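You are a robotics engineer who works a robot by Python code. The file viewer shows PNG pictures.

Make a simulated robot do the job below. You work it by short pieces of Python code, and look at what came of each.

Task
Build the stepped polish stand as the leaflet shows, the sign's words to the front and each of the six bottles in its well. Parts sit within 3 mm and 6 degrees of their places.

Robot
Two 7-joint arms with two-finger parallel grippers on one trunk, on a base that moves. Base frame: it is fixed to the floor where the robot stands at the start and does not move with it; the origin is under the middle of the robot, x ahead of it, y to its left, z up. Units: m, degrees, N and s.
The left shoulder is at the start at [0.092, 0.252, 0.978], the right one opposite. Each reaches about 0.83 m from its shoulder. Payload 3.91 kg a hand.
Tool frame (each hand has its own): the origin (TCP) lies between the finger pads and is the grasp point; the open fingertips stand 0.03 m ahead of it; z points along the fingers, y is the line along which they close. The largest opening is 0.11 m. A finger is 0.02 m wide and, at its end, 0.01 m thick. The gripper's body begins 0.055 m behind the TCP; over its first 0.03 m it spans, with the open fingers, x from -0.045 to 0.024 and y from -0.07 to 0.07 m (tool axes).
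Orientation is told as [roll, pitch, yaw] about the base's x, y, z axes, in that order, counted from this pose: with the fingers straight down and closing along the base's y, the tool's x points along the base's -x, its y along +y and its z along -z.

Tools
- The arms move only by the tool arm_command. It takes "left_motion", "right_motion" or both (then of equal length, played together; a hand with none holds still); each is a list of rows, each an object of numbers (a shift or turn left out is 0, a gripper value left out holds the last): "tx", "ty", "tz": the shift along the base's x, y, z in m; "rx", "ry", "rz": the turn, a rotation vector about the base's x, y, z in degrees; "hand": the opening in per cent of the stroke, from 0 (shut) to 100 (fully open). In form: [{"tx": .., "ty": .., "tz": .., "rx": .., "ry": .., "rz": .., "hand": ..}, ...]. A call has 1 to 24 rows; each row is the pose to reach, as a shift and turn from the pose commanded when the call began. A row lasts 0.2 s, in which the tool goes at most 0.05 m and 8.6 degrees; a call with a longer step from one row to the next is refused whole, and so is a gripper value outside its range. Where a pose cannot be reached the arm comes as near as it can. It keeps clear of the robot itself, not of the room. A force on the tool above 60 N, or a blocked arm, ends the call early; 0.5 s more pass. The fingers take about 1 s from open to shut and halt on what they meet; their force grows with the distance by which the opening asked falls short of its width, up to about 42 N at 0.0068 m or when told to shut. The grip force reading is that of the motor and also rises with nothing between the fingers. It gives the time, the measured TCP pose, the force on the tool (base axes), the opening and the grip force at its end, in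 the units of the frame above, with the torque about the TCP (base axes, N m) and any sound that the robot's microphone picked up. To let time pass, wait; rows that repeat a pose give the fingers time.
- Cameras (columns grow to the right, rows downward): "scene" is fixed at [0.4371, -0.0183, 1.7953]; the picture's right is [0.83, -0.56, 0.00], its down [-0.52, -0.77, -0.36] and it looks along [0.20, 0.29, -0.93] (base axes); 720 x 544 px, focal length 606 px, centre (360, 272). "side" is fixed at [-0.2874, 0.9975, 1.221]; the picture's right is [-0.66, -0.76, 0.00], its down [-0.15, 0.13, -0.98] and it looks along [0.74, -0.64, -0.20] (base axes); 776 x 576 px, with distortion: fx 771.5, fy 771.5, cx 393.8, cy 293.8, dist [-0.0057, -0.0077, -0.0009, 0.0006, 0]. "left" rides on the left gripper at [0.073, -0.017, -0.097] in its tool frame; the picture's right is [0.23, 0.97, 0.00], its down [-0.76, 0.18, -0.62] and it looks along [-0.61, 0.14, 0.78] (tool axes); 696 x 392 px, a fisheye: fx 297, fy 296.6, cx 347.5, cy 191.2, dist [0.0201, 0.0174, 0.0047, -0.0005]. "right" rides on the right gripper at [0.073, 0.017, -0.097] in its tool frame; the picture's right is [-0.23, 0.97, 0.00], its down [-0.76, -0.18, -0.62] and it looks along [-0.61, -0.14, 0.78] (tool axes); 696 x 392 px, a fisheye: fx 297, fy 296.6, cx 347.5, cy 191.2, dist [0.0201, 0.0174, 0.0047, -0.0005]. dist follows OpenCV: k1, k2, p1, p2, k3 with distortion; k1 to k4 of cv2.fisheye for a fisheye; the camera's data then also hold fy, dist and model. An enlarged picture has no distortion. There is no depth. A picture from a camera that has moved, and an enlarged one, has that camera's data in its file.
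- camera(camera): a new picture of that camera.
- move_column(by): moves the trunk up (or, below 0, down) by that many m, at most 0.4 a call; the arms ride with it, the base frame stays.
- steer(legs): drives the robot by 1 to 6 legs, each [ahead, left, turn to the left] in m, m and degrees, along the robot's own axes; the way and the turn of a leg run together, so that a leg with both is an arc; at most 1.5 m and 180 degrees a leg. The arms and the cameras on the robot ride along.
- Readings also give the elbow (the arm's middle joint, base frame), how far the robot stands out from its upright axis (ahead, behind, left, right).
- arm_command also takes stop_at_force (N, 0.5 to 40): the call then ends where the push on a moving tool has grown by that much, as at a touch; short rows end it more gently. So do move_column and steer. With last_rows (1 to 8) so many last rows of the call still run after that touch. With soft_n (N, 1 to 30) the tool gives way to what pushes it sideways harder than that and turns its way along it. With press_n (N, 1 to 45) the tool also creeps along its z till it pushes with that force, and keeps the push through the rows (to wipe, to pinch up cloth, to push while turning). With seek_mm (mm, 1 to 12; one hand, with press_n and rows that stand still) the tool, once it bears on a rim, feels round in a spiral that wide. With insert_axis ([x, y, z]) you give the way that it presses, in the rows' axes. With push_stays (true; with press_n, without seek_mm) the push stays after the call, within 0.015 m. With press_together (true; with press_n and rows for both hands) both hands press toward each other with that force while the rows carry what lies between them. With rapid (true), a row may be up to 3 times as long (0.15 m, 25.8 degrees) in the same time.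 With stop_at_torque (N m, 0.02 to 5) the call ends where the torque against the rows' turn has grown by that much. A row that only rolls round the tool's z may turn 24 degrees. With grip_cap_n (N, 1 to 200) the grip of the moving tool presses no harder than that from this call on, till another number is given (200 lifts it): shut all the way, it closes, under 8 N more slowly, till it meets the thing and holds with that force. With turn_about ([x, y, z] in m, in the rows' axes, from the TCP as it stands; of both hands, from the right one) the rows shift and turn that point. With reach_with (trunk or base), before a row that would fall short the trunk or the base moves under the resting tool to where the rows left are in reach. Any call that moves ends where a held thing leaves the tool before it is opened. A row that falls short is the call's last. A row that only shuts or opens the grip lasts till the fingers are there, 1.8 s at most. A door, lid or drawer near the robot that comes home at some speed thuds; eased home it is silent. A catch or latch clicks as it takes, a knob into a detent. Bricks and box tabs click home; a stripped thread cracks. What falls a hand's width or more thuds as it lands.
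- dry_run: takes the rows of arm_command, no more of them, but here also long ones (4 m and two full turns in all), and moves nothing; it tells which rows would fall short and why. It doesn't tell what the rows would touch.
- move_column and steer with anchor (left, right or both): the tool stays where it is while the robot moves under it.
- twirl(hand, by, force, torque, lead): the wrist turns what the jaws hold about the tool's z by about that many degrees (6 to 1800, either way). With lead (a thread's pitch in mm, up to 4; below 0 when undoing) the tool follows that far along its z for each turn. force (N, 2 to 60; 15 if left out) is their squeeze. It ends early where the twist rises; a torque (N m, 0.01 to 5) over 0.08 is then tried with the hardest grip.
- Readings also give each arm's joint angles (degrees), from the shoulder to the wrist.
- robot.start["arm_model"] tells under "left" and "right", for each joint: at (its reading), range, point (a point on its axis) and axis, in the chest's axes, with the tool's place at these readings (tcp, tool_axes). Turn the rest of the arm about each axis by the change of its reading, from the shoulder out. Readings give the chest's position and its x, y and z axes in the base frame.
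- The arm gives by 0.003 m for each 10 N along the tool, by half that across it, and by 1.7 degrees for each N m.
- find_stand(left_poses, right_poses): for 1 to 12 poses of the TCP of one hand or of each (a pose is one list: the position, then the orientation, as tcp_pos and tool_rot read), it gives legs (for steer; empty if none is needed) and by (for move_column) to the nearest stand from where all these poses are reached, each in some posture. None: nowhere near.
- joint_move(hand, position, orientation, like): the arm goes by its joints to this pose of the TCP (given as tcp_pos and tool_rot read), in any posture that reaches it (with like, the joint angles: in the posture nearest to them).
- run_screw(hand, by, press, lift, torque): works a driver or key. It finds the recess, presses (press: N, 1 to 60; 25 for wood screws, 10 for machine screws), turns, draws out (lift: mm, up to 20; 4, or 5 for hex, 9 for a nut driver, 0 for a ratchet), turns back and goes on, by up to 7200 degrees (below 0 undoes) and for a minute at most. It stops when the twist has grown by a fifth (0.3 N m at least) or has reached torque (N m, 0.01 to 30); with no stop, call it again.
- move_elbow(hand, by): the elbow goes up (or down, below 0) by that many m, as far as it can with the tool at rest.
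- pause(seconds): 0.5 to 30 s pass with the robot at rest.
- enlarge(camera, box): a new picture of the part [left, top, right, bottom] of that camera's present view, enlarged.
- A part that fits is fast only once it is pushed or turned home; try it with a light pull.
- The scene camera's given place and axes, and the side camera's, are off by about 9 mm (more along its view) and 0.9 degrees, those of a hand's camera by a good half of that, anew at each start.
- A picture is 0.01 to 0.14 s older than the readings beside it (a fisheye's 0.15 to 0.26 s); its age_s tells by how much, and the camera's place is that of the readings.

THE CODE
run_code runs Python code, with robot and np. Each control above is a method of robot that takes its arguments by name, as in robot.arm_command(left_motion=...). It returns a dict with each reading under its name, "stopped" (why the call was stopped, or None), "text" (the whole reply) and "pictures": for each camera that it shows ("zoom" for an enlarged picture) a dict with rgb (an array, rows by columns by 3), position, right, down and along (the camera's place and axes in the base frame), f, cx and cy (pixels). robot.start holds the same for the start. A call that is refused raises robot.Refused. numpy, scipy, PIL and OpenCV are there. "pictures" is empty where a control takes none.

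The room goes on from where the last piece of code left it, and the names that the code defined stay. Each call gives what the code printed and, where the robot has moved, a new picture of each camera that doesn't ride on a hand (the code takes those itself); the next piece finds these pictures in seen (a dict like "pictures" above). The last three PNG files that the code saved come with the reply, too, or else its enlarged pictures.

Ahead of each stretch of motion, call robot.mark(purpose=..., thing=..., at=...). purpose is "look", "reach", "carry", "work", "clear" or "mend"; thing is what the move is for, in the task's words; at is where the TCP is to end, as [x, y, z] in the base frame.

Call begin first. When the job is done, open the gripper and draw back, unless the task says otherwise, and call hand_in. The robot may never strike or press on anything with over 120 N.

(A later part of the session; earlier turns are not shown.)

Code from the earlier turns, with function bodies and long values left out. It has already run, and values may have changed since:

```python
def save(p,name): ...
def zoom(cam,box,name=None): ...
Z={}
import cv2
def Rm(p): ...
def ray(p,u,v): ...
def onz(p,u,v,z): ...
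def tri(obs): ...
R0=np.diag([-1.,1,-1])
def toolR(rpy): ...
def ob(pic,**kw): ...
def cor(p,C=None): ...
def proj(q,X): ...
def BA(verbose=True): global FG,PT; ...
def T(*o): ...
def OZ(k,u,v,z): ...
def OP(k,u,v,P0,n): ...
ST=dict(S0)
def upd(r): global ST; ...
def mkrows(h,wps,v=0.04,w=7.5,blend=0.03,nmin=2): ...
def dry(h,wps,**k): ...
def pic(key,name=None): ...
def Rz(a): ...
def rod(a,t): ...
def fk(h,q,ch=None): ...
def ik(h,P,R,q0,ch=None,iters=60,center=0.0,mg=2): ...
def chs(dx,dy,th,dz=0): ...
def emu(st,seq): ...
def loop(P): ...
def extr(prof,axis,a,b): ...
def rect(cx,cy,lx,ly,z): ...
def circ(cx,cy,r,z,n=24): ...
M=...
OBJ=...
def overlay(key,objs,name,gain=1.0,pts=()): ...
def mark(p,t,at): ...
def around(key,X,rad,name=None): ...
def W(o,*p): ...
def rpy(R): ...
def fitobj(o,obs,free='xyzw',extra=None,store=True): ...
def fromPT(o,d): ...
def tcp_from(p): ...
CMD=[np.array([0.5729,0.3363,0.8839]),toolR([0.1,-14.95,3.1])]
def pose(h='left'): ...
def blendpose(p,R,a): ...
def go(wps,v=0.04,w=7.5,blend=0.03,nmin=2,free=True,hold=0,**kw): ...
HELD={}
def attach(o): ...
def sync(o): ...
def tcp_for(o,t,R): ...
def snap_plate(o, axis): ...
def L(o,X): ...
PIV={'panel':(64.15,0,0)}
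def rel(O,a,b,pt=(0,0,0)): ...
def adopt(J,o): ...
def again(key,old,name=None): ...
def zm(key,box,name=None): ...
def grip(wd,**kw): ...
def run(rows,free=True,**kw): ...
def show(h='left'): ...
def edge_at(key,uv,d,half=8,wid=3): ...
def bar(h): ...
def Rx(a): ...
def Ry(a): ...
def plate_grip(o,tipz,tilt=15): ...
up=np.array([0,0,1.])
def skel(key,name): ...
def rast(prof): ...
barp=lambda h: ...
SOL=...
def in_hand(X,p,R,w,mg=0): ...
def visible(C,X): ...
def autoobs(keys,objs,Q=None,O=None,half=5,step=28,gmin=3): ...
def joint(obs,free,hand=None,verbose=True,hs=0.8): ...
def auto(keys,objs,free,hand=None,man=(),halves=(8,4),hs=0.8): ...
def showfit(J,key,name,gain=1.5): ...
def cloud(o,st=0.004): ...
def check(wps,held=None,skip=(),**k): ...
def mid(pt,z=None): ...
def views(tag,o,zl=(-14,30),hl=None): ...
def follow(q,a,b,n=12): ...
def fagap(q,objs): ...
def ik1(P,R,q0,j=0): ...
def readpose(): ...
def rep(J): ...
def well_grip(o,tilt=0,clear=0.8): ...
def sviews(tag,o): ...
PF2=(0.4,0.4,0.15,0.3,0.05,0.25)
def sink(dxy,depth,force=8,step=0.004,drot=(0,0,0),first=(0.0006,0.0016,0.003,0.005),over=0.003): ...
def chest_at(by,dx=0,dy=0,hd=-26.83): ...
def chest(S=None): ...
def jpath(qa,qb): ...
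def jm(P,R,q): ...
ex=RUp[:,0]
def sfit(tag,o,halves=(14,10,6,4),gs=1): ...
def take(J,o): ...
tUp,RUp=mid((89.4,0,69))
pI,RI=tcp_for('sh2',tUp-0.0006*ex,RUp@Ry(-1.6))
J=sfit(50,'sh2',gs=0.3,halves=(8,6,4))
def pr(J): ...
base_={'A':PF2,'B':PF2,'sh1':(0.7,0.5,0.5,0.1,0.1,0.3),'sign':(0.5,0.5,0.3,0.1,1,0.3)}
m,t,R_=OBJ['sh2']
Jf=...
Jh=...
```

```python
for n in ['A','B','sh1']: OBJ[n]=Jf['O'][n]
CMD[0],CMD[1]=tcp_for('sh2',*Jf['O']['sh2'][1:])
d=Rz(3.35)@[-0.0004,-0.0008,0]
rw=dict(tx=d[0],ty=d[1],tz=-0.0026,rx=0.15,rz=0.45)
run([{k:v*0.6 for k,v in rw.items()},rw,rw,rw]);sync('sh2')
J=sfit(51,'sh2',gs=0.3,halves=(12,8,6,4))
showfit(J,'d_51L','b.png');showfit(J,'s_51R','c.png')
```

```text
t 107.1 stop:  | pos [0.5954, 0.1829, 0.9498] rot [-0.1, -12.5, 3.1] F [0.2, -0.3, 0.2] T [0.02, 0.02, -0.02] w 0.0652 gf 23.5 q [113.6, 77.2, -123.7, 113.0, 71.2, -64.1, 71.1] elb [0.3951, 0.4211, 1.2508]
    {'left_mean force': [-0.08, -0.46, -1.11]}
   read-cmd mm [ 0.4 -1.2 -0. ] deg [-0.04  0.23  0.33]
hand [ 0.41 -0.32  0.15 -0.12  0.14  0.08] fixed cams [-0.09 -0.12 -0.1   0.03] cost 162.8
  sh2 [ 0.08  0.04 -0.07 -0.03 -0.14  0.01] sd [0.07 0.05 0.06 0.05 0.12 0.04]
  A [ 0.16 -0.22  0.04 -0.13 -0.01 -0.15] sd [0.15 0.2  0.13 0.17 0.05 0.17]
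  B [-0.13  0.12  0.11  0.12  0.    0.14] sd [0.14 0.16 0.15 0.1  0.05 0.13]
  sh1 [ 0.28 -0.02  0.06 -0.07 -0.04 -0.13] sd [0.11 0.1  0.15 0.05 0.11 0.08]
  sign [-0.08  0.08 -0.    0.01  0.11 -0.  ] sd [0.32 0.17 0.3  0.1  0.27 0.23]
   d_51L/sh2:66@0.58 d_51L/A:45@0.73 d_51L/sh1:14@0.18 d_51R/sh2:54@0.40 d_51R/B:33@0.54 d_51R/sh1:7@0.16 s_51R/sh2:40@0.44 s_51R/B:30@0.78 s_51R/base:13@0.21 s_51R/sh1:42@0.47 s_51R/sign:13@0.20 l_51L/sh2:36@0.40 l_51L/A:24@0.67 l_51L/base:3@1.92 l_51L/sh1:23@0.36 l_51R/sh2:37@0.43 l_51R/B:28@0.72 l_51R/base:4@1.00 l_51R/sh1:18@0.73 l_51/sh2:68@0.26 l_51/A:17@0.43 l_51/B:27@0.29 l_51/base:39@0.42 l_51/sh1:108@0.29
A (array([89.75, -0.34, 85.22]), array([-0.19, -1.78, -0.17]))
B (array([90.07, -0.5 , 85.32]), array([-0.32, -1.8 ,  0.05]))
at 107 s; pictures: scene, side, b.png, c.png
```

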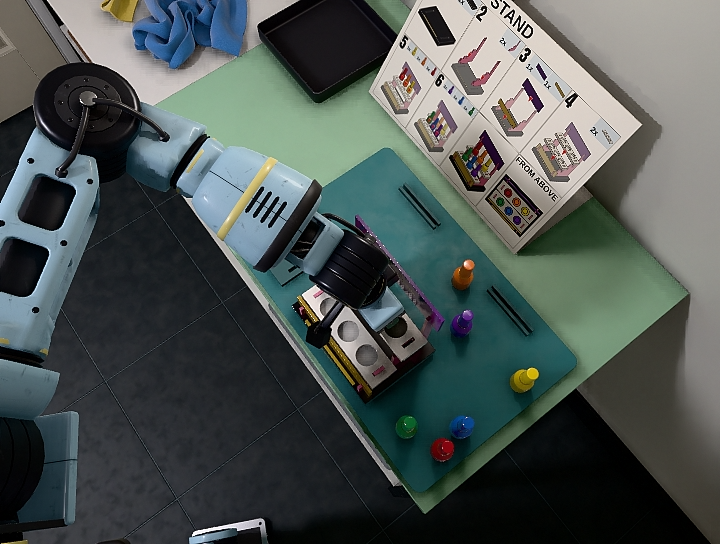

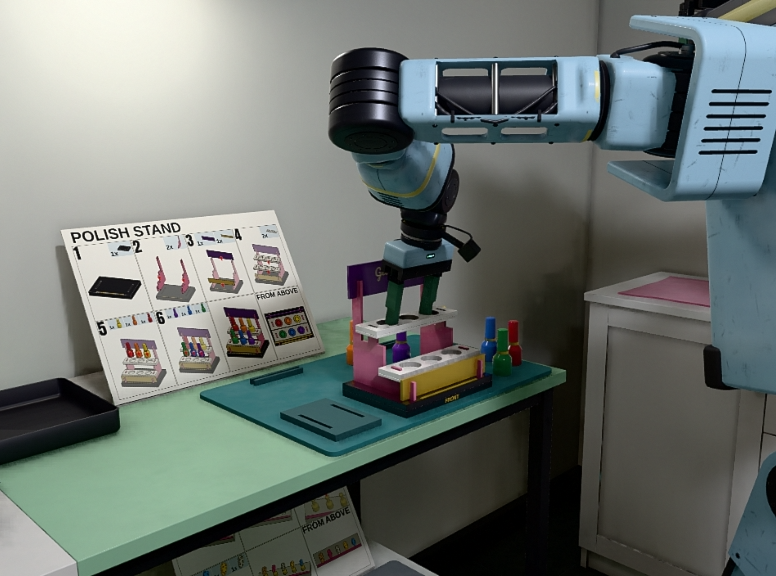

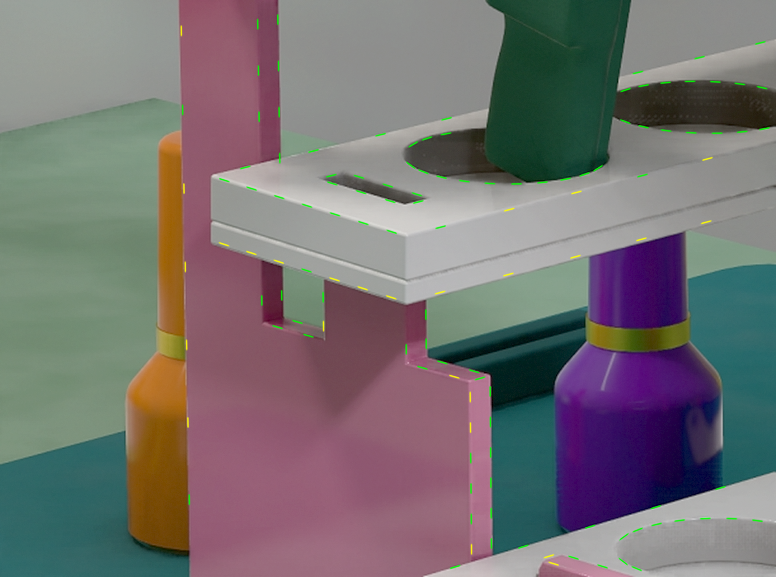

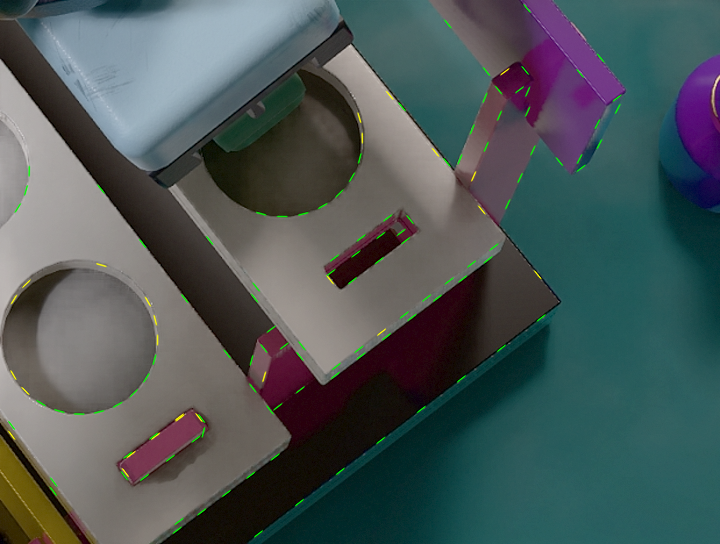

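```python
take(J,'sh2')
sink((-0.4,0.25),0.0156,force=3.5,drot=(0.1,0,0));sync('sh2')
for k in ['d_51L','d_51R','s_51R']: again(k+'x',k)
overlay('d_51Lx',[],'a.png',1.5);overlay('d_51Rx',[],'b.png',1.5);overlay('s_51Rx',[],'c.png',1.5)
```

```text
in hand [ 0.0031 -0.0002  0.0348] [-0.16 10.63 -0.24]
t 109.5 stop: stopped in row 9 (left hand): the force on the tool changed by as much as was asked; the c | pos [0.594, 0.1809, 0.9351] rot [-0.2, -12.5, 3.3] F [0.3, 0.0, 0.3] T [0.04, 0.01, 0.03] w 0.0652 gf 23.3 q [111.4, 76.2, -124.0, 112.1, 69.9, -62.1, 72.2] elb [0.4011, 0.4202, 1.2491]
   read-cmd mm [-0.9 -1.9  4.1] deg [-0.06  0.03  0.3 ]
sank 14.5 of 15.6
at 110 s; pictures: scene, side, a.png, b.png, c.png
```

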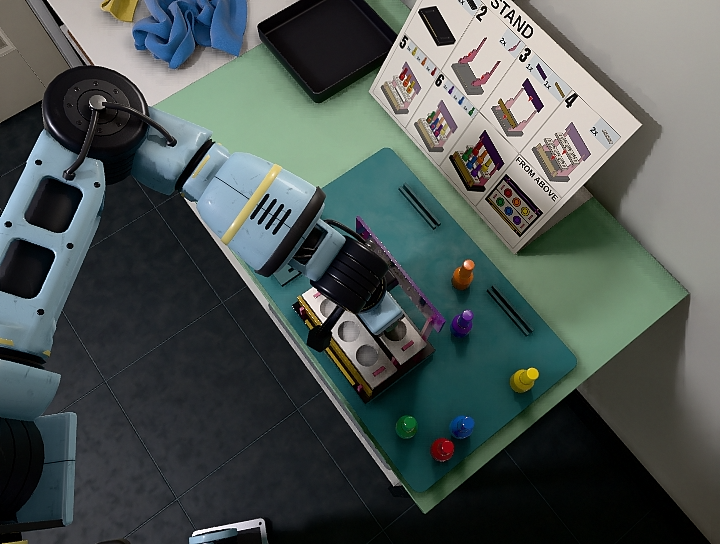

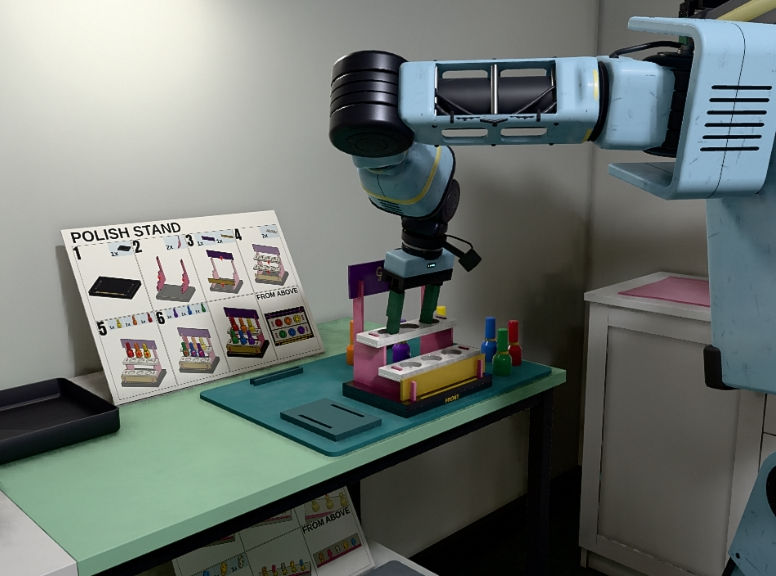

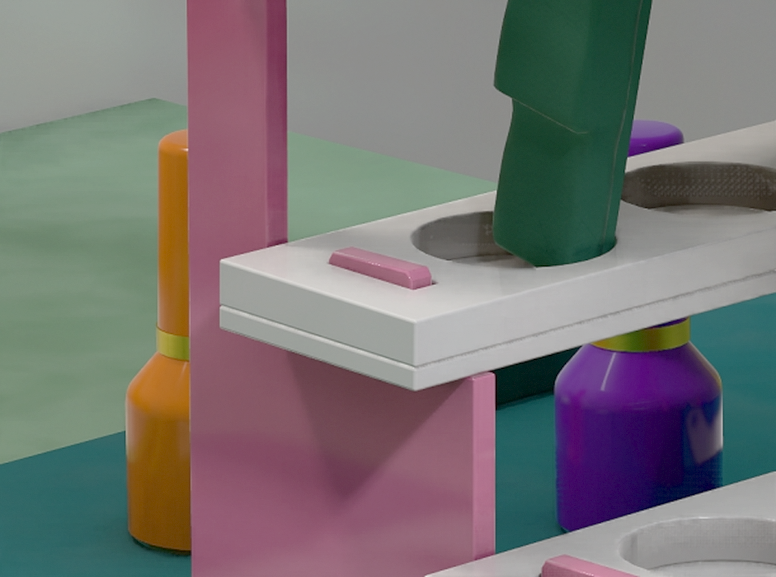

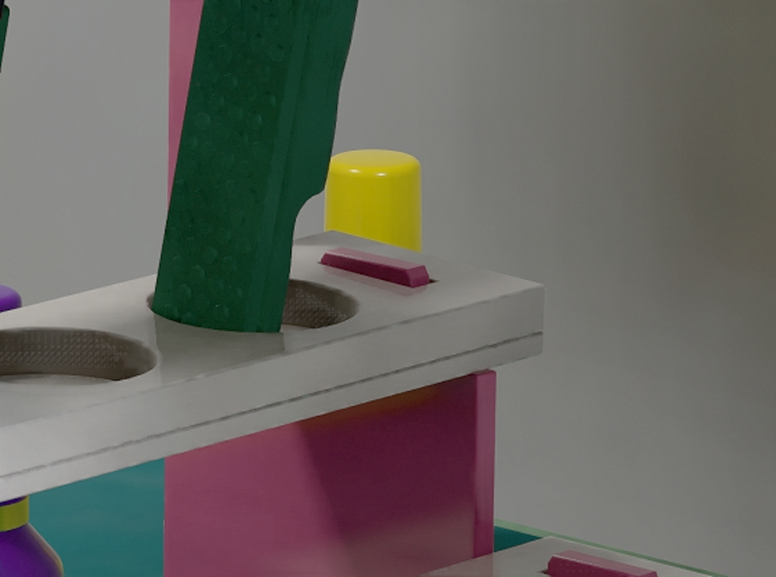

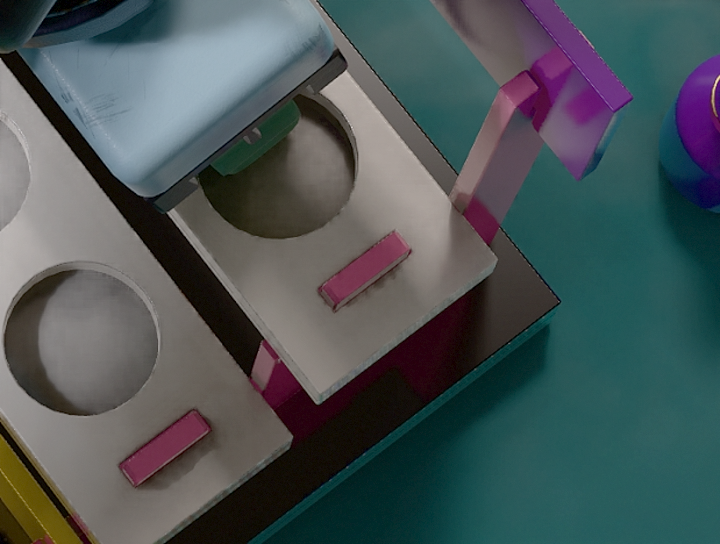

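```python
p,R=pose();ax=R[:,2]
mark('clear','upper shelf',p-0.05*ax)
run([{'ty':0.0008},{'ty':0.0008},{'ty':0.0008,'hand':0.078/0.0011},{'ty':0.0008,'hand':0.078/0.0011}],free=False)
CMD[0],CMD[1]=readpose()
OBJ['sh2']=('shelf',tUp,RUp)
for k in ['d_51L','d_51R','s_51R']: again(k+'x',k)
overlay('d_51Lx',[],'a.png',1.5);overlay('d_51Rx',[],'b.png',1.5);overlay('s_51Rx',[],'c.png',1.5)
```

```text
t 110.6 stop:  | pos [0.5942, 0.1813, 0.9351] rot [-0.3, -12.3, 3.1] F [-0.6, 0.2, 0.3] T [0.01, -0.04, 0.0] w 0.0779 gf 0.0 q [111.4, 76.3, -124.0, 112.1, 69.9, -62.1, 72.0] elb [0.4011, 0.4202, 1.2491]
    {'left_mean force': [-0.02, 0.28, 0.01]}
   read-cmd mm [-0.7 -2.3  0. ] deg [-0.11  0.15  0.16]
at 111 s; pictures: scene, side, a.png, b.png, c.png
```

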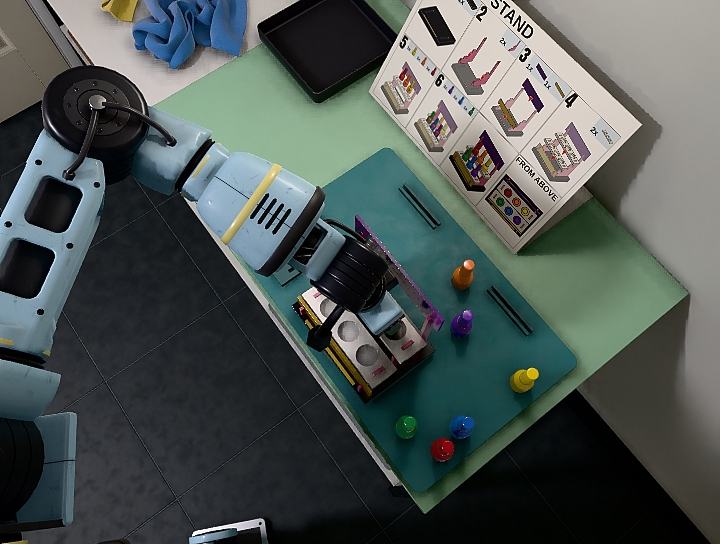

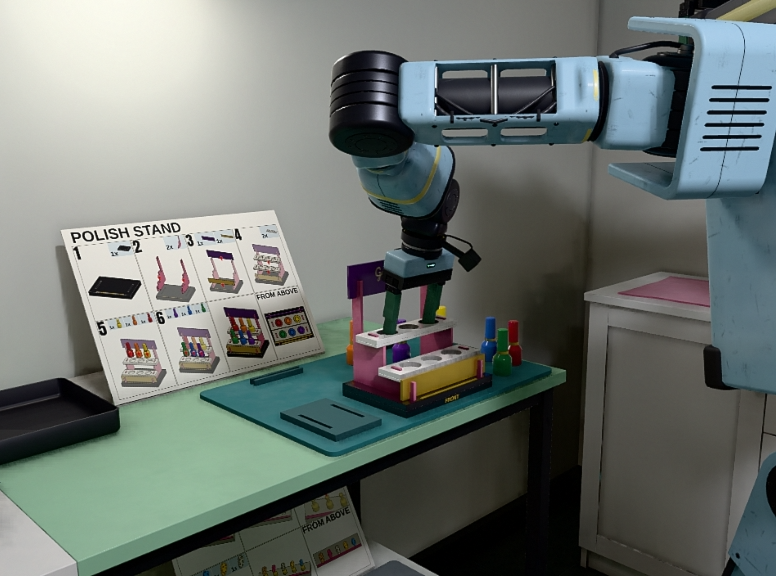

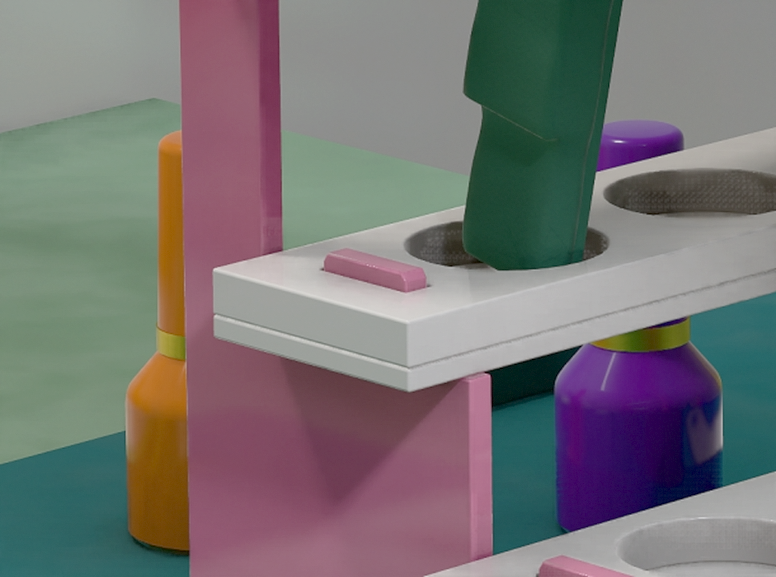

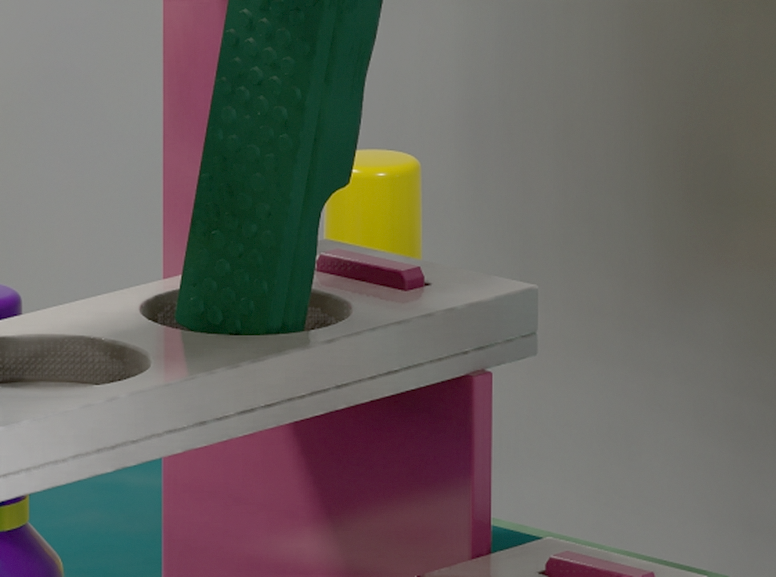

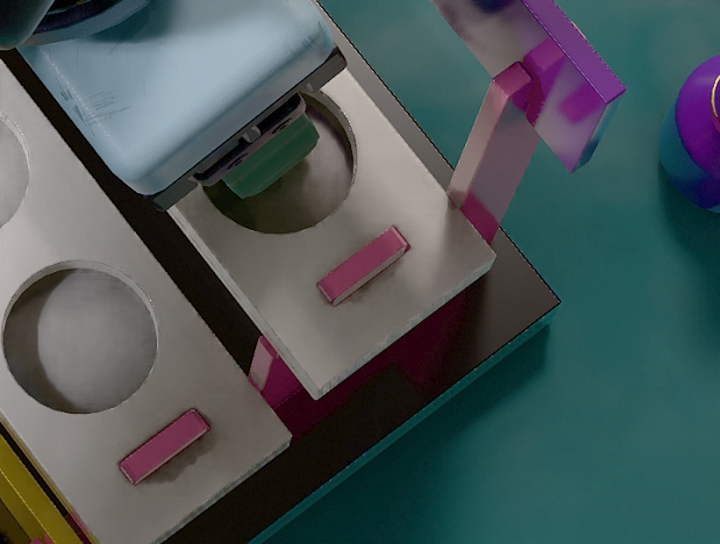

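```python
q=cor(Z['d_26R']);c=OBJ['green'][1];n=c-q['position'];n[2]=0;n/=np.linalg.norm(n);s_=np.array([n[1],-n[0],0])
for uv in [(615,85),(723,85),(611,270),(723,275),(607,288),(726,293),(608,313),(726,317),(566,372),(760,378),(564,500),(757,505)]:
    X=OP('d_26R',*uv,c,n)-c;print(uv,round(X@s_*1000,2),round(X[2]*1000,1))
```

```text
(615, 85) -9.27 75.7
(723, 85) 8.68 76.2
(611, 270) -9.25 43.4
(723, 275) 9.48 43.2
(607, 288) -9.86 40.2
(726, 293) 10.05 40.0
(608, 313) -9.6 35.8
(726, 317) 10.15 35.8
(566, 372) -16.44 25.2
(760, 378) 16.09 25.3
(564, 500) -16.32 2.5
(757, 505) 16.15 2.9
at 111 s; pictures: none, as the robot has not moved
```

```python
SOL['bottle']=lambda x,y,z:(z>0)&(z<77.5)&(np.hypot(x,y)<np.interp(z,[26,35],[15.9,8.8]))
M['bottle']=circ(0,0,16.2,0)+circ(0,0,16.2,13)+circ(0,0,16.2,26)+circ(0,0,9.4,45)+circ(0,0,9.2,60)+circ(0,0,9,77.4)
def edges_for(O,n,q):
    m,t,R=O[n]
    if m!='bottle': return M[m]
    c=R.T@(q['position']-t);D=np.hypot(c[0],c[1]);a0=np.arctan2(c[1],c[0]);E=[]
    for (r0,z0),(r1,z1) in [((16.25,4),(16.25,13)),((16.25,13),(16.25,23)),((9.35,44),(9.2,58)),((9.2,58),(9.02,73))]:
        if D*1000<r0*1.5: continue
        for s in(1,-1):
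            a=a0+s*np.arccos(r0/1000/D);u=np.array([np.cos(a),np.sin(a),0]);E.append(((u*r0+z0*up)/1000,(u*r1+z1*up)/1000))
    el=np.degrees(np.arctan2(c[2],D))
    if el>65:   # seen from above: the far rim of the shoulder and of the cap
        for r,z in[(16.2,25.5),(8.95,76.3)]:
            P=[np.array([r*np.cos(a0+np.pi+t),r*np.sin(a0+np.pi+t),z])/1000 for t in np.radians(np.arange(-75,76,15 if r>10 else 25))];E+=list(zip(P[:-1],P[1:]))
    return E
import inspect
def autoobs(keys,objs,Q=None,O=None,half=5,step=28,gmin=3):
    obs=[];O=O or OBJ
    for k in keys:
        q=Q[k] if Q and k in Q else cor(Z[k]); im=cv2.GaussianBlur(255*np.sqrt(Z[k]['rgb'].astype(np.float32)/255),(0,0),0.8);H,Wd=im.shape[:2]
        for n in objs:
            S=[]
            for a,b in edges_for(O,n,q):
                A,B=W(O[n],a*1000,b*1000)
                if min((A-q['position'])@q['along'],(B-q['position'])@q['along'])<0.02: continue
                uv=proj(q,[A,B]);l=np.linalg.norm(uv[1]-uv[0])
                if l<(5 if O[n][0]=='bottle' else 9): continue
                N=int(min(max(1,l//(14 if O[n][0]=='bottle' else step)),12))
                for f in (np.arange(N)+.5)/N: S.append((a*1000,b*1000,(a+f*(b-a))*1000,(uv[1]-uv[0])/l))
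            if not S: continue
            loc=np.array([s[2] for s in S]);UV=proj(q,W(O[n],*loc));ok=(UV[:,0]>8)&(UV[:,0]<Wd-8)&(UV[:,1]>8)&(UV[:,1]<H-8)
            if not ok.any(): continue
            vis=np.zeros(len(S),bool);vis[ok]=visible(q['position'],W(n,*loc[ok]))
            for (a,b,_,t),v,uv in zip(S,vis,UV):
                if not v: continue
                d=np.array([-t[1],t[0]]);s=np.arange(-half-.5,half+.51,0.25);P=uv+s[:,None,None]*d+np.arange(-3,4)[None,:,None]*t
                vv=cv2.remap(im,P[...,0].astype(np.float32),P[...,1].astype(np.float32),cv2.INTER_LINEAR).mean(1);g=np.linalg.norm(vv[4:]-vv[:-4],axis=1);i=g.argmax()
                if g[i]<gmin or i in(0,len(g)-1): continue
                m=(g>0.7*g[i])&(abs(np.arange(len(g))-i)<8); obs.append((k,n,(tuple(a),tuple(b)),uv+d*np.average(s[2:-2][m],weights=g[m]),1.5))
    return obs
BOT=['red','orange','yellow','green','blue','purple'];ks=[]
for b in BOT:
    for c in 'ds': around(f'{c}_52{b}',cloud(b),20);ks.append(f'{c}_52{b}')
J=auto(ks,BOT+['base'],{b:(1.5,1.5,0.05,.01,.01,.01) for b in BOT},halves=(7,4))
showfit(J,'s_52red','a.png');showfit(J,'d_52red','b.png');showfit(J,'s_52purple','c.png')
for b in BOT: OBJ[b]=('bottle',J['O'][b][1],np.eye(3))
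def bottle_grip(b,tilt,yaw,depth=24):
    t=OBJ[b][1];Rt=toolR([0,-tilt,yaw]);return t+(0.0774-depth/2000)*up+Rt[:,2]*(depth/2000/np.cos(np.radians(tilt))-0.03),Rt
gb,Rg=bottle_grip('red',10,3);p,R=pose();ax=R[:,2]
w=[(p-0.05*ax,R,0.07),(gb+[0,0,0.095],Rg,0.04),(gb+0.035*up,Rg,0.04)]
check(w+[(gb,Rg)],blend=0.035);dry('left',w+[(gb,Rg)])
```

```text
hand [0. 0. 0. 0. 0. 0.] fixed cams [ 0.04  0.04 -0.   -0.18] cost 67.5
  red [ 0.62 -0.4   0.    0.   -0.    0.  ] sd [0.21 0.17 0.05 0.01 0.01 0.01]
  orange [ 0.31  0.06  0.01  0.   -0.    0.  ] sd [0.26 0.18 0.05 0.01 0.01 0.01]
  yellow [ 0.71  0.13 -0.   -0.    0.    0.  ] sd [0.26 0.19 0.05 0.01 0.01 0.01]
  green [ 0.28  0.06  0.    0.   -0.    0.  ] sd [0.2  0.18 0.05 0.01 0.01 0.01]
  blue [ 0.65 -0.26 -0.    0.    0.    0.  ] sd [0.23 0.17 0.05 0.01 0.01 0.01]
  purple [-0.01  0.2   0.   -0.    0.    0.  ] sd [0.26 0.2  0.05 0.01 0.01 0.01]
   d_52red/red:12@0.24 d_52red/green:21@0.48 d_52red/blue:15@0.87 d_52red/base:12@0.08 s_52red/red:13@0.46 s_52red/green:9@0.56 s_52red/blue:8@0.37 d_52orange/orange:10@0.16 d_52orange/purple:7@0.32 d_52orange/base:1@0.67 s_52orange/orange:16@0.48 d_52yellow/yellow:3@0.05 d_52yellow/green:3@0.39 d_52yellow/blue:10@1.09 d_52yellow/purple:8@0.39 s_52yellow/yellow:14@0.34 d_52green/red:12@0.22 d_52green/yellow:3@0.23 d_52green/green:20@0.53 d_52green/blue:15@0.86 d_52green/base:18@0.08 s_52green/red:7@0.55 s_52green/green:15@0.40 s_52green/base:2@0.71 d_52blue/red:12@0.25 d_52blue/yellow:3@0.22 d_52blue/green:21@0.55 d_52blue/blue:15@0.78 d_52blue/base:7@0.26 s_52blue/red:11@0.59 s_52blue/blue:14@0.36 d_52purple/orange:10@0.28 d_52purple/yellow:3@0.07 d_52purple/purple:8@0.64 d_52purple/base:1@0.19 s_52purple/purple:11@0.61 s_52purple/base:4@0.67
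11 rows; hand gap {'A': (20, 0), 'B': (20, 0), 'sign': (10, 0), 'sh2': (2, 0), 'green': (15, 10), 'red': (15, 8)} | forearm gap {} | held gap {} | q end [ 101.   38. -119.   98.   74.  -62.   96.] 0 elb [0.4956 0.2217 1.2282]
every row is in reach
at 111 s; pictures: scene, side, a.png, b.png, c.png
```

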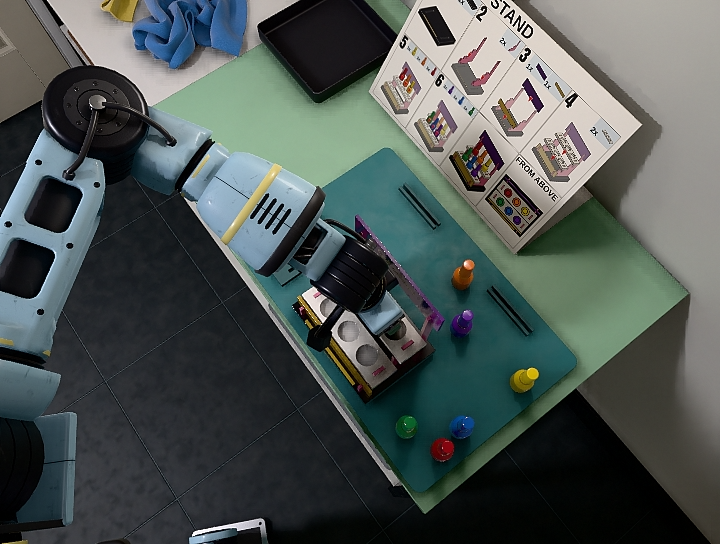

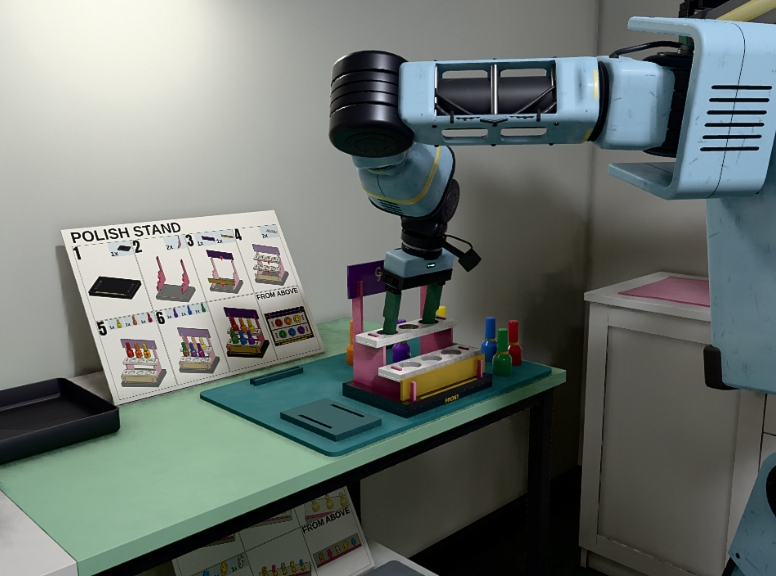

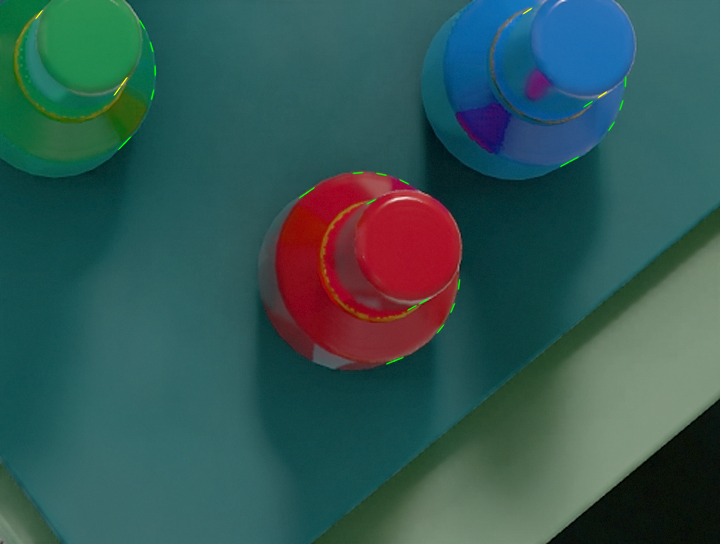

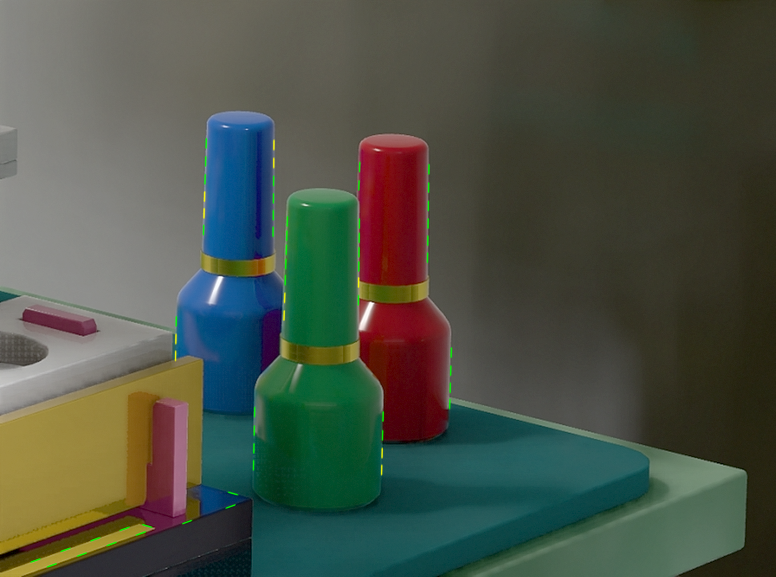

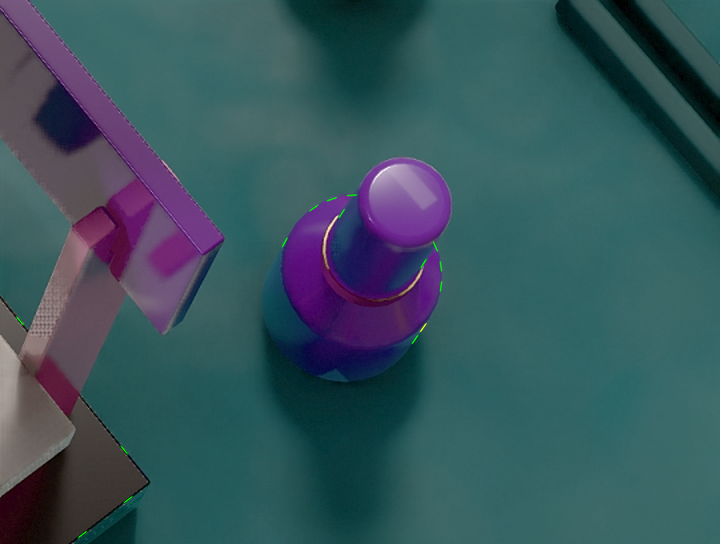

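```python
w=[(p+0.055*up-0.005*ex,R,0.078),(gb+[0,0,0.095],Rg,0.04),(gb+0.035*up,Rg,0.04)]
mark('reach','red bottle',gb)
go(w,blend=0.03,hold=1)
def bviews(tag,b,extra=None):
    X=cloud(b) if extra is None else np.r_[cloud(b),extra];ks=[]
    for c in 'ds': around(f'{c}_{tag}',X,22);ks.append(f'{c}_{tag}')
    zm(f'l_{tag}',[200,0,480,240]);return ks+[f'l_{tag}']
def locate(tag,b):
    CMD[0]=0.5*(CMD[0]+readpose()[0]);ks=bviews(tag,b)
    J=auto(ks,BOT+['base'],{b:(0.3,0.3,0.05,.01,.01,.01)},halves=(14,8,4),hs=1.0)
    print('hand-readings',np.round((J['p']-readpose()[0])*1000,1));return J
J=locate(53,'red');showfit(J,'l_53','a.png')
```

```text
t 113.1 stop:  | pos [0.5682, -0.0417, 0.9258] rot [0.1, -10.1, 3.3] F [-0.5, 0.6, 0.3] T [-0.02, 0.01, -0.02] w 0.0402 gf 0.1 q [104.4, 40.2, -117.2, 101.5, 76.0, -65.6, 96.1] elb [0.4937, 0.2338, 1.2452]
   read-cmd mm [-0.5  1.2 -0.7] deg [ 0.1  -0.13  0.25]
hand [ 0.37  1.14  0.39  0.28 -0.02  0.28] fixed cams [ 0.03  0.1  -0.    0.  ] cost 18.5
  red [-0.03 -0.12  0.    0.   -0.   -0.  ] sd [0.2  0.2  0.05 0.01 0.01 0.01]
   d_53/red:12@0.24 d_53/green:20@0.67 d_53/blue:15@0.61 d_53/base:14@0.08 l_53/red:10@0.54 l_53/orange:2@0.37 l_53/yellow:4@0.16 l_53/green:12@0.33 l_53/blue:10@0.78 l_53/base:9@0.23
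hand-readings [0.6 0.7 0.6]
at 113 s; pictures: scene, side, a.png
```

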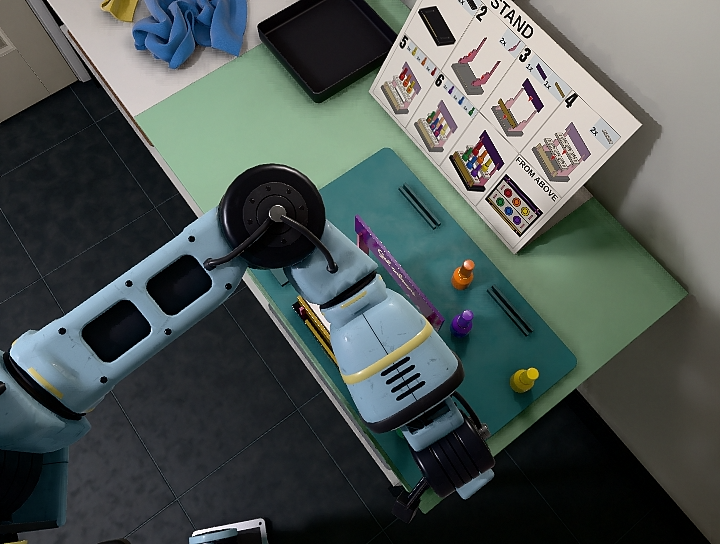

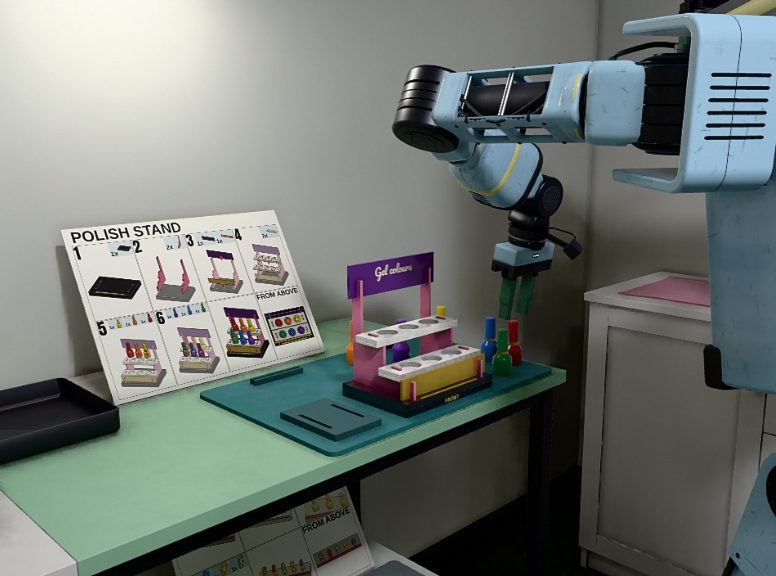

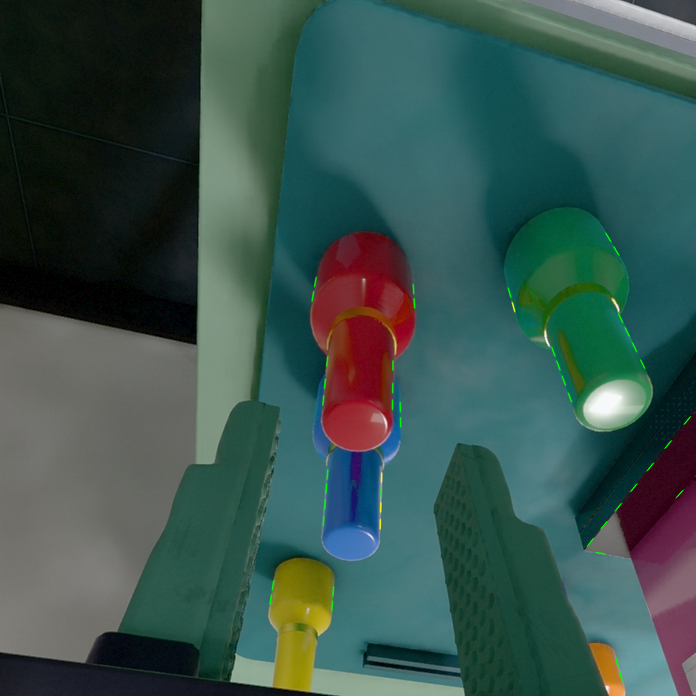

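```python
def pickup(b,J,gb,Rg,tag):
    blendpose(J['p'],J['R'],0.7)
    go([(gb,Rg,0.03)],v=0.02,hold=1)
    grip(0,grip_cap_n=16)
    assert 0.014<ST['left_gripper_width']<0.021
    CMD[0]=0.5*(CMD[0]+readpose()[0]);ks=bviews(tag,b)
    J=auto(ks,BOT+['base'],{b:(1,1,0.05,1,1,.01)},halves=(14,8,4),hs=1.0);adopt(J,b);return J
WELL={'red':('sh2',47.2),'orange':('sh2',0),'yellow':('sh2',-47.2),'green':('sh1',47.2),'blue':('sh1',0),'purple':('sh1',-47.2)}
def well_tcp(b,yaw):
    s,y=WELL[b];t=W(s,(0,y,3.5))[0];Rt=HELD[b][1].T;return tcp_for(b,t,Rz(yaw-rpy(Rt@R0)[2]))
J=pickup('red',J,gb,Rg,54);showfit(J,'l_54','a.png');showfit(J,'d_54','b.png')
pI,RI=well_tcp('red',3.3);print(pI,rpy(RI@R0));p,R=pose()
w=[(p+0.15*up,R),(pI+0.055*up-0.012*ex,RI),(pI+0.015*up,RI)]
check(w,held='red',blend=0.045,v=0.035);dry('left',w+[(pI,RI)])
```

```text
t 114.3 stop:  | pos [0.5679, -0.044, 0.8915] rot [0.1, -9.9, 2.8] F [0.2, -1.1, 0.0] T [0.02, -0.01, 0.02] w 0.0313 gf 0.1 q [100.1, 38.6, -117.5, 98.1, 73.5, -62.8, 96.0] elb [0.4938, 0.2238, 1.2235]
   read-cmd mm [-0.7 -0.9 -0.2] deg [ 0.03  0.13 -0.15]
t 115.5 stop:  | pos [0.5679, -0.0438, 0.8912] rot [0.1, -9.9, 2.8] F [-0.3, 1.2, -0.3] T [0.01, 0.01, 0.02] w 0.0177 gf 15.2 q [100.1, 38.6, -117.5, 98.1, 73.5, -62.8, 96.1] elb [0.4938, 0.2238, 1.2235]
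    {'left_mean force': [0.12, 0.06, 0.06]}
hand [-0.96 -2.54  0.41  0.59 -0.04  0.1 ] fixed cams [ 0.    0.08 -0.   -0.  ] cost 26.2
  red [ 0.98 -1.75 -0.    0.48 -0.07 -0.  ] sd [0.45 0.46 0.05 0.87 0.72 0.01]
   d_54/red:10@0.09 d_54/green:19@0.75 d_54/blue:15@0.63 d_54/base:15@0.16 l_54/red:4@0.36 l_54/green:11@0.59 l_54/blue:5@1.80 l_54/purple:2@0.78 l_54/base:5@0.30
in hand [0.009  0.0003 0.0828] [0.66 9.91 3.1 ]
[0.591  0.2286 0.9851] [ 0.13   -9.9338  3.3   ]
15 rows; hand gap {'A': (15, 14)} | forearm gap {} | held gap {'blue': (13, 0), 'A': (12, 14), 'sh2': (8, 14)} | q end [ 120.   86. -119.  114.   78.  -74.   59.] 0 elb [0.3575 0.4534 1.2453]
every row is in reach
at 116 s; pictures: scene, side, a.png, b.png
```

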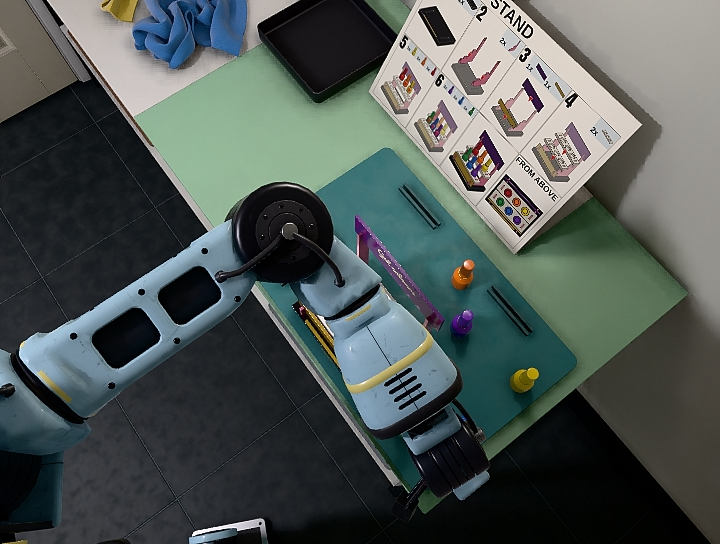

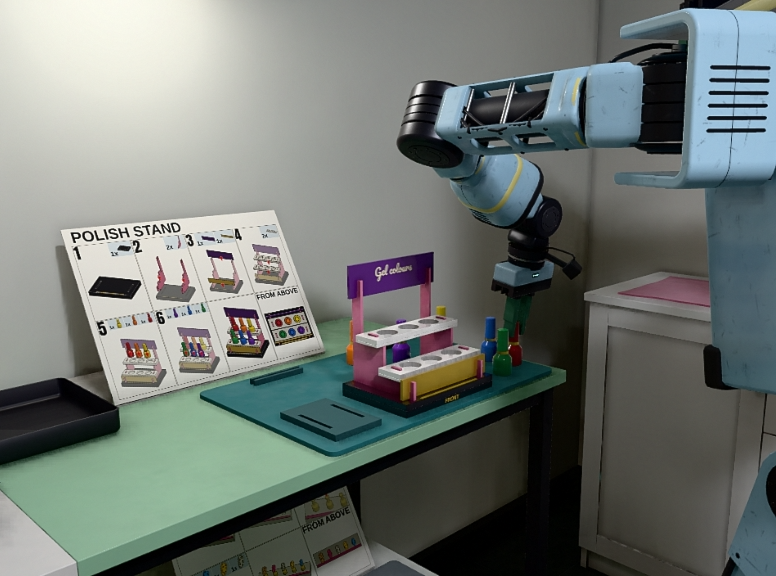

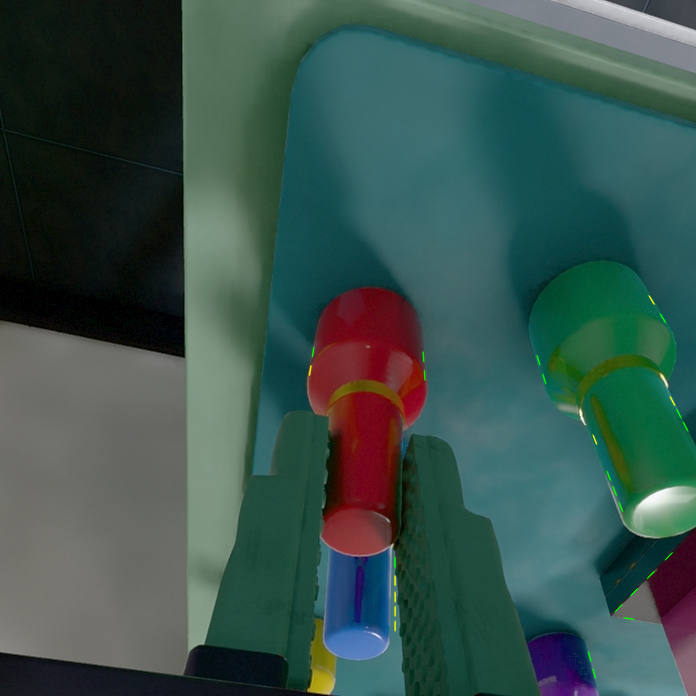

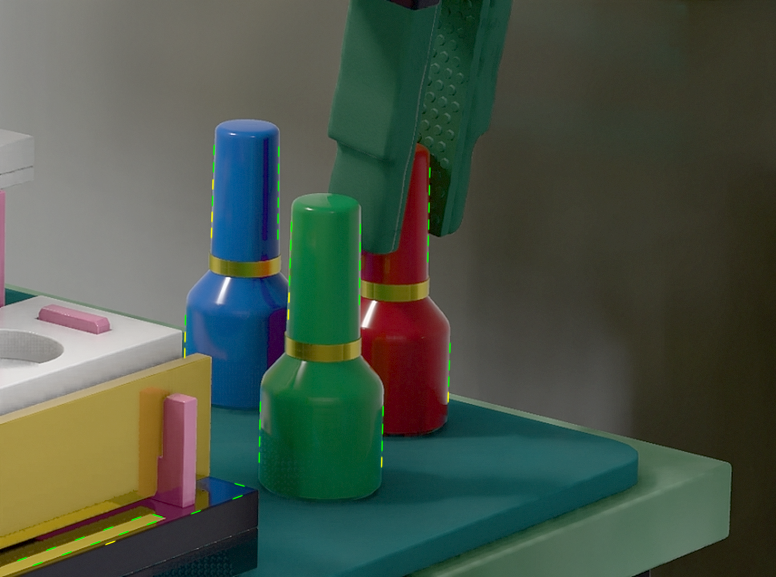

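```python
def edges_for(O,n,q):
    m,t,R=O[n]
    if m!='bottle': return M[m]
    c=R.T@(q['position']-t);D=np.hypot(c[0],c[1]);a0=np.arctan2(c[1],c[0]);E=[]
    for (r0,z0),(r1,z1) in [((16.25,4),(16.25,13)),((16.25,13),(16.25,23)),((9.35,44),(9.2,58)),((9.2,58),(9.02,73))]:
        if D*1000<r0*1.5: continue
        for s in(1,-1):
            a=a0+s*np.arccos(r0/1000/D);u=np.array([np.cos(a),np.sin(a),0]);E.append(((u*r0+z0*up)/1000,(u*r1+z1*up)/1000))
    el=np.degrees(np.arctan2(c[2],D))
    def arc(r,z,a,st): P=[np.array([r*np.cos(a+t),r*np.sin(a+t),z])/1000 for t in np.radians(np.arange(-60,61,st))];return list(zip(P[:-1],P[1:]))
    if el>45: E+=arc(16.2,1.3,a0,10)+arc(16.2,25.5,a0+np.pi,15)+arc(8.85,76.6,a0+np.pi,15)
    else: E+=arc(15.5,0.2,a0,15)
    return E
def carry(b,w,pI,**k):
    mark('carry',b+' bottle',pI);go(w,hold=2,**k);CMD[0]=readpose()[0];sync(b)
def wfit(tag,b,gs=1,halves=(14,10,6,4)):
    s,y=WELL[b];ks=bviews(tag,b,W(s,(-25,y+30,0),(25,y-30,0)))
    J=auto(ks,[b,'sh1','sh2','A','B','base'],{b:tuple(gs*np.array((1,0.5,0.5,0.5,1,.01))),s:(0.4,0.5,0.3,0.1,0.1,0.2)},b,halves=halves,hs=1.2)
    o,a=rel(J['O'],b,s);J['off']=o-[0,y,3.5];print('offset to well',J['off'],'tilt',np.round(np.degrees((J['O'][s][2].T@J['O'][b][2])[:2,2]),2))
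    showfit(J,ks[2],'a.png');showfit(J,ks[0],'b.png')
    if ks[1] in J['Q']: showfit(J,ks[1],'c.png')
    return J
PIV['bottle']=(0,0,65)
carry('red',w,pI,blend=0.045,v=0.035)
J=wfit(55,'red')
```

```text
t 119.0 stop:  | pos [0.5907, 0.2324, 1.0001] rot [-0.4, -9.9, 3.2] F [-0.1, -0.2, -1.6] T [-0.01, 0.04, -0.01] w 0.0177 gf 14.7 q [116.7, 87.0, -116.5, 113.5, 78.0, -73.9, 58.5] elb [0.3522, 0.4579, 1.2441]
    {'left_mean force': [0.02, -0.15, -0.69]}
   read-cmd mm [-0.5  3.2 -0.4] deg [-0.54  0.04 -0.27]
hand [ 1.14 -0.12  0.26 -0.34 -0.11 -0.42] fixed cams [-0.21 -0.17 -0.64 -0.12] cost 128.4
  red [-3.78 -0.55 -0.13 -0.   -0.83 -0.  ] sd [0.73 0.47 0.37 0.43 0.66 0.01]
  sh2 [ 0.25 -0.46  1.02 -0.01 -0.07  0.04] sd [0.13 0.14 0.1  0.06 0.13 0.11]
   d_55/red:21@0.47 d_55/sh1:58@0.26 d_55/sh2:84@0.29 d_55/A:46@0.51 d_55/B:41@0.41 s_55/red:4@0.70 s_55/sh1:24@0.41 s_55/sh2:29@0.77 s_55/A:8@0.54 s_55/base:5@0.76 l_55/red:14@0.45 l_55/sh1:71@0.73 l_55/sh2:85@0.55 l_55/A:15@0.92 l_55/base:4@0.90
offset to well [-2.1   2.35 13.76] tilt [-0.82  0.55]
at 119 s; pictures: scene, side, a.png, b.png, c.png
```

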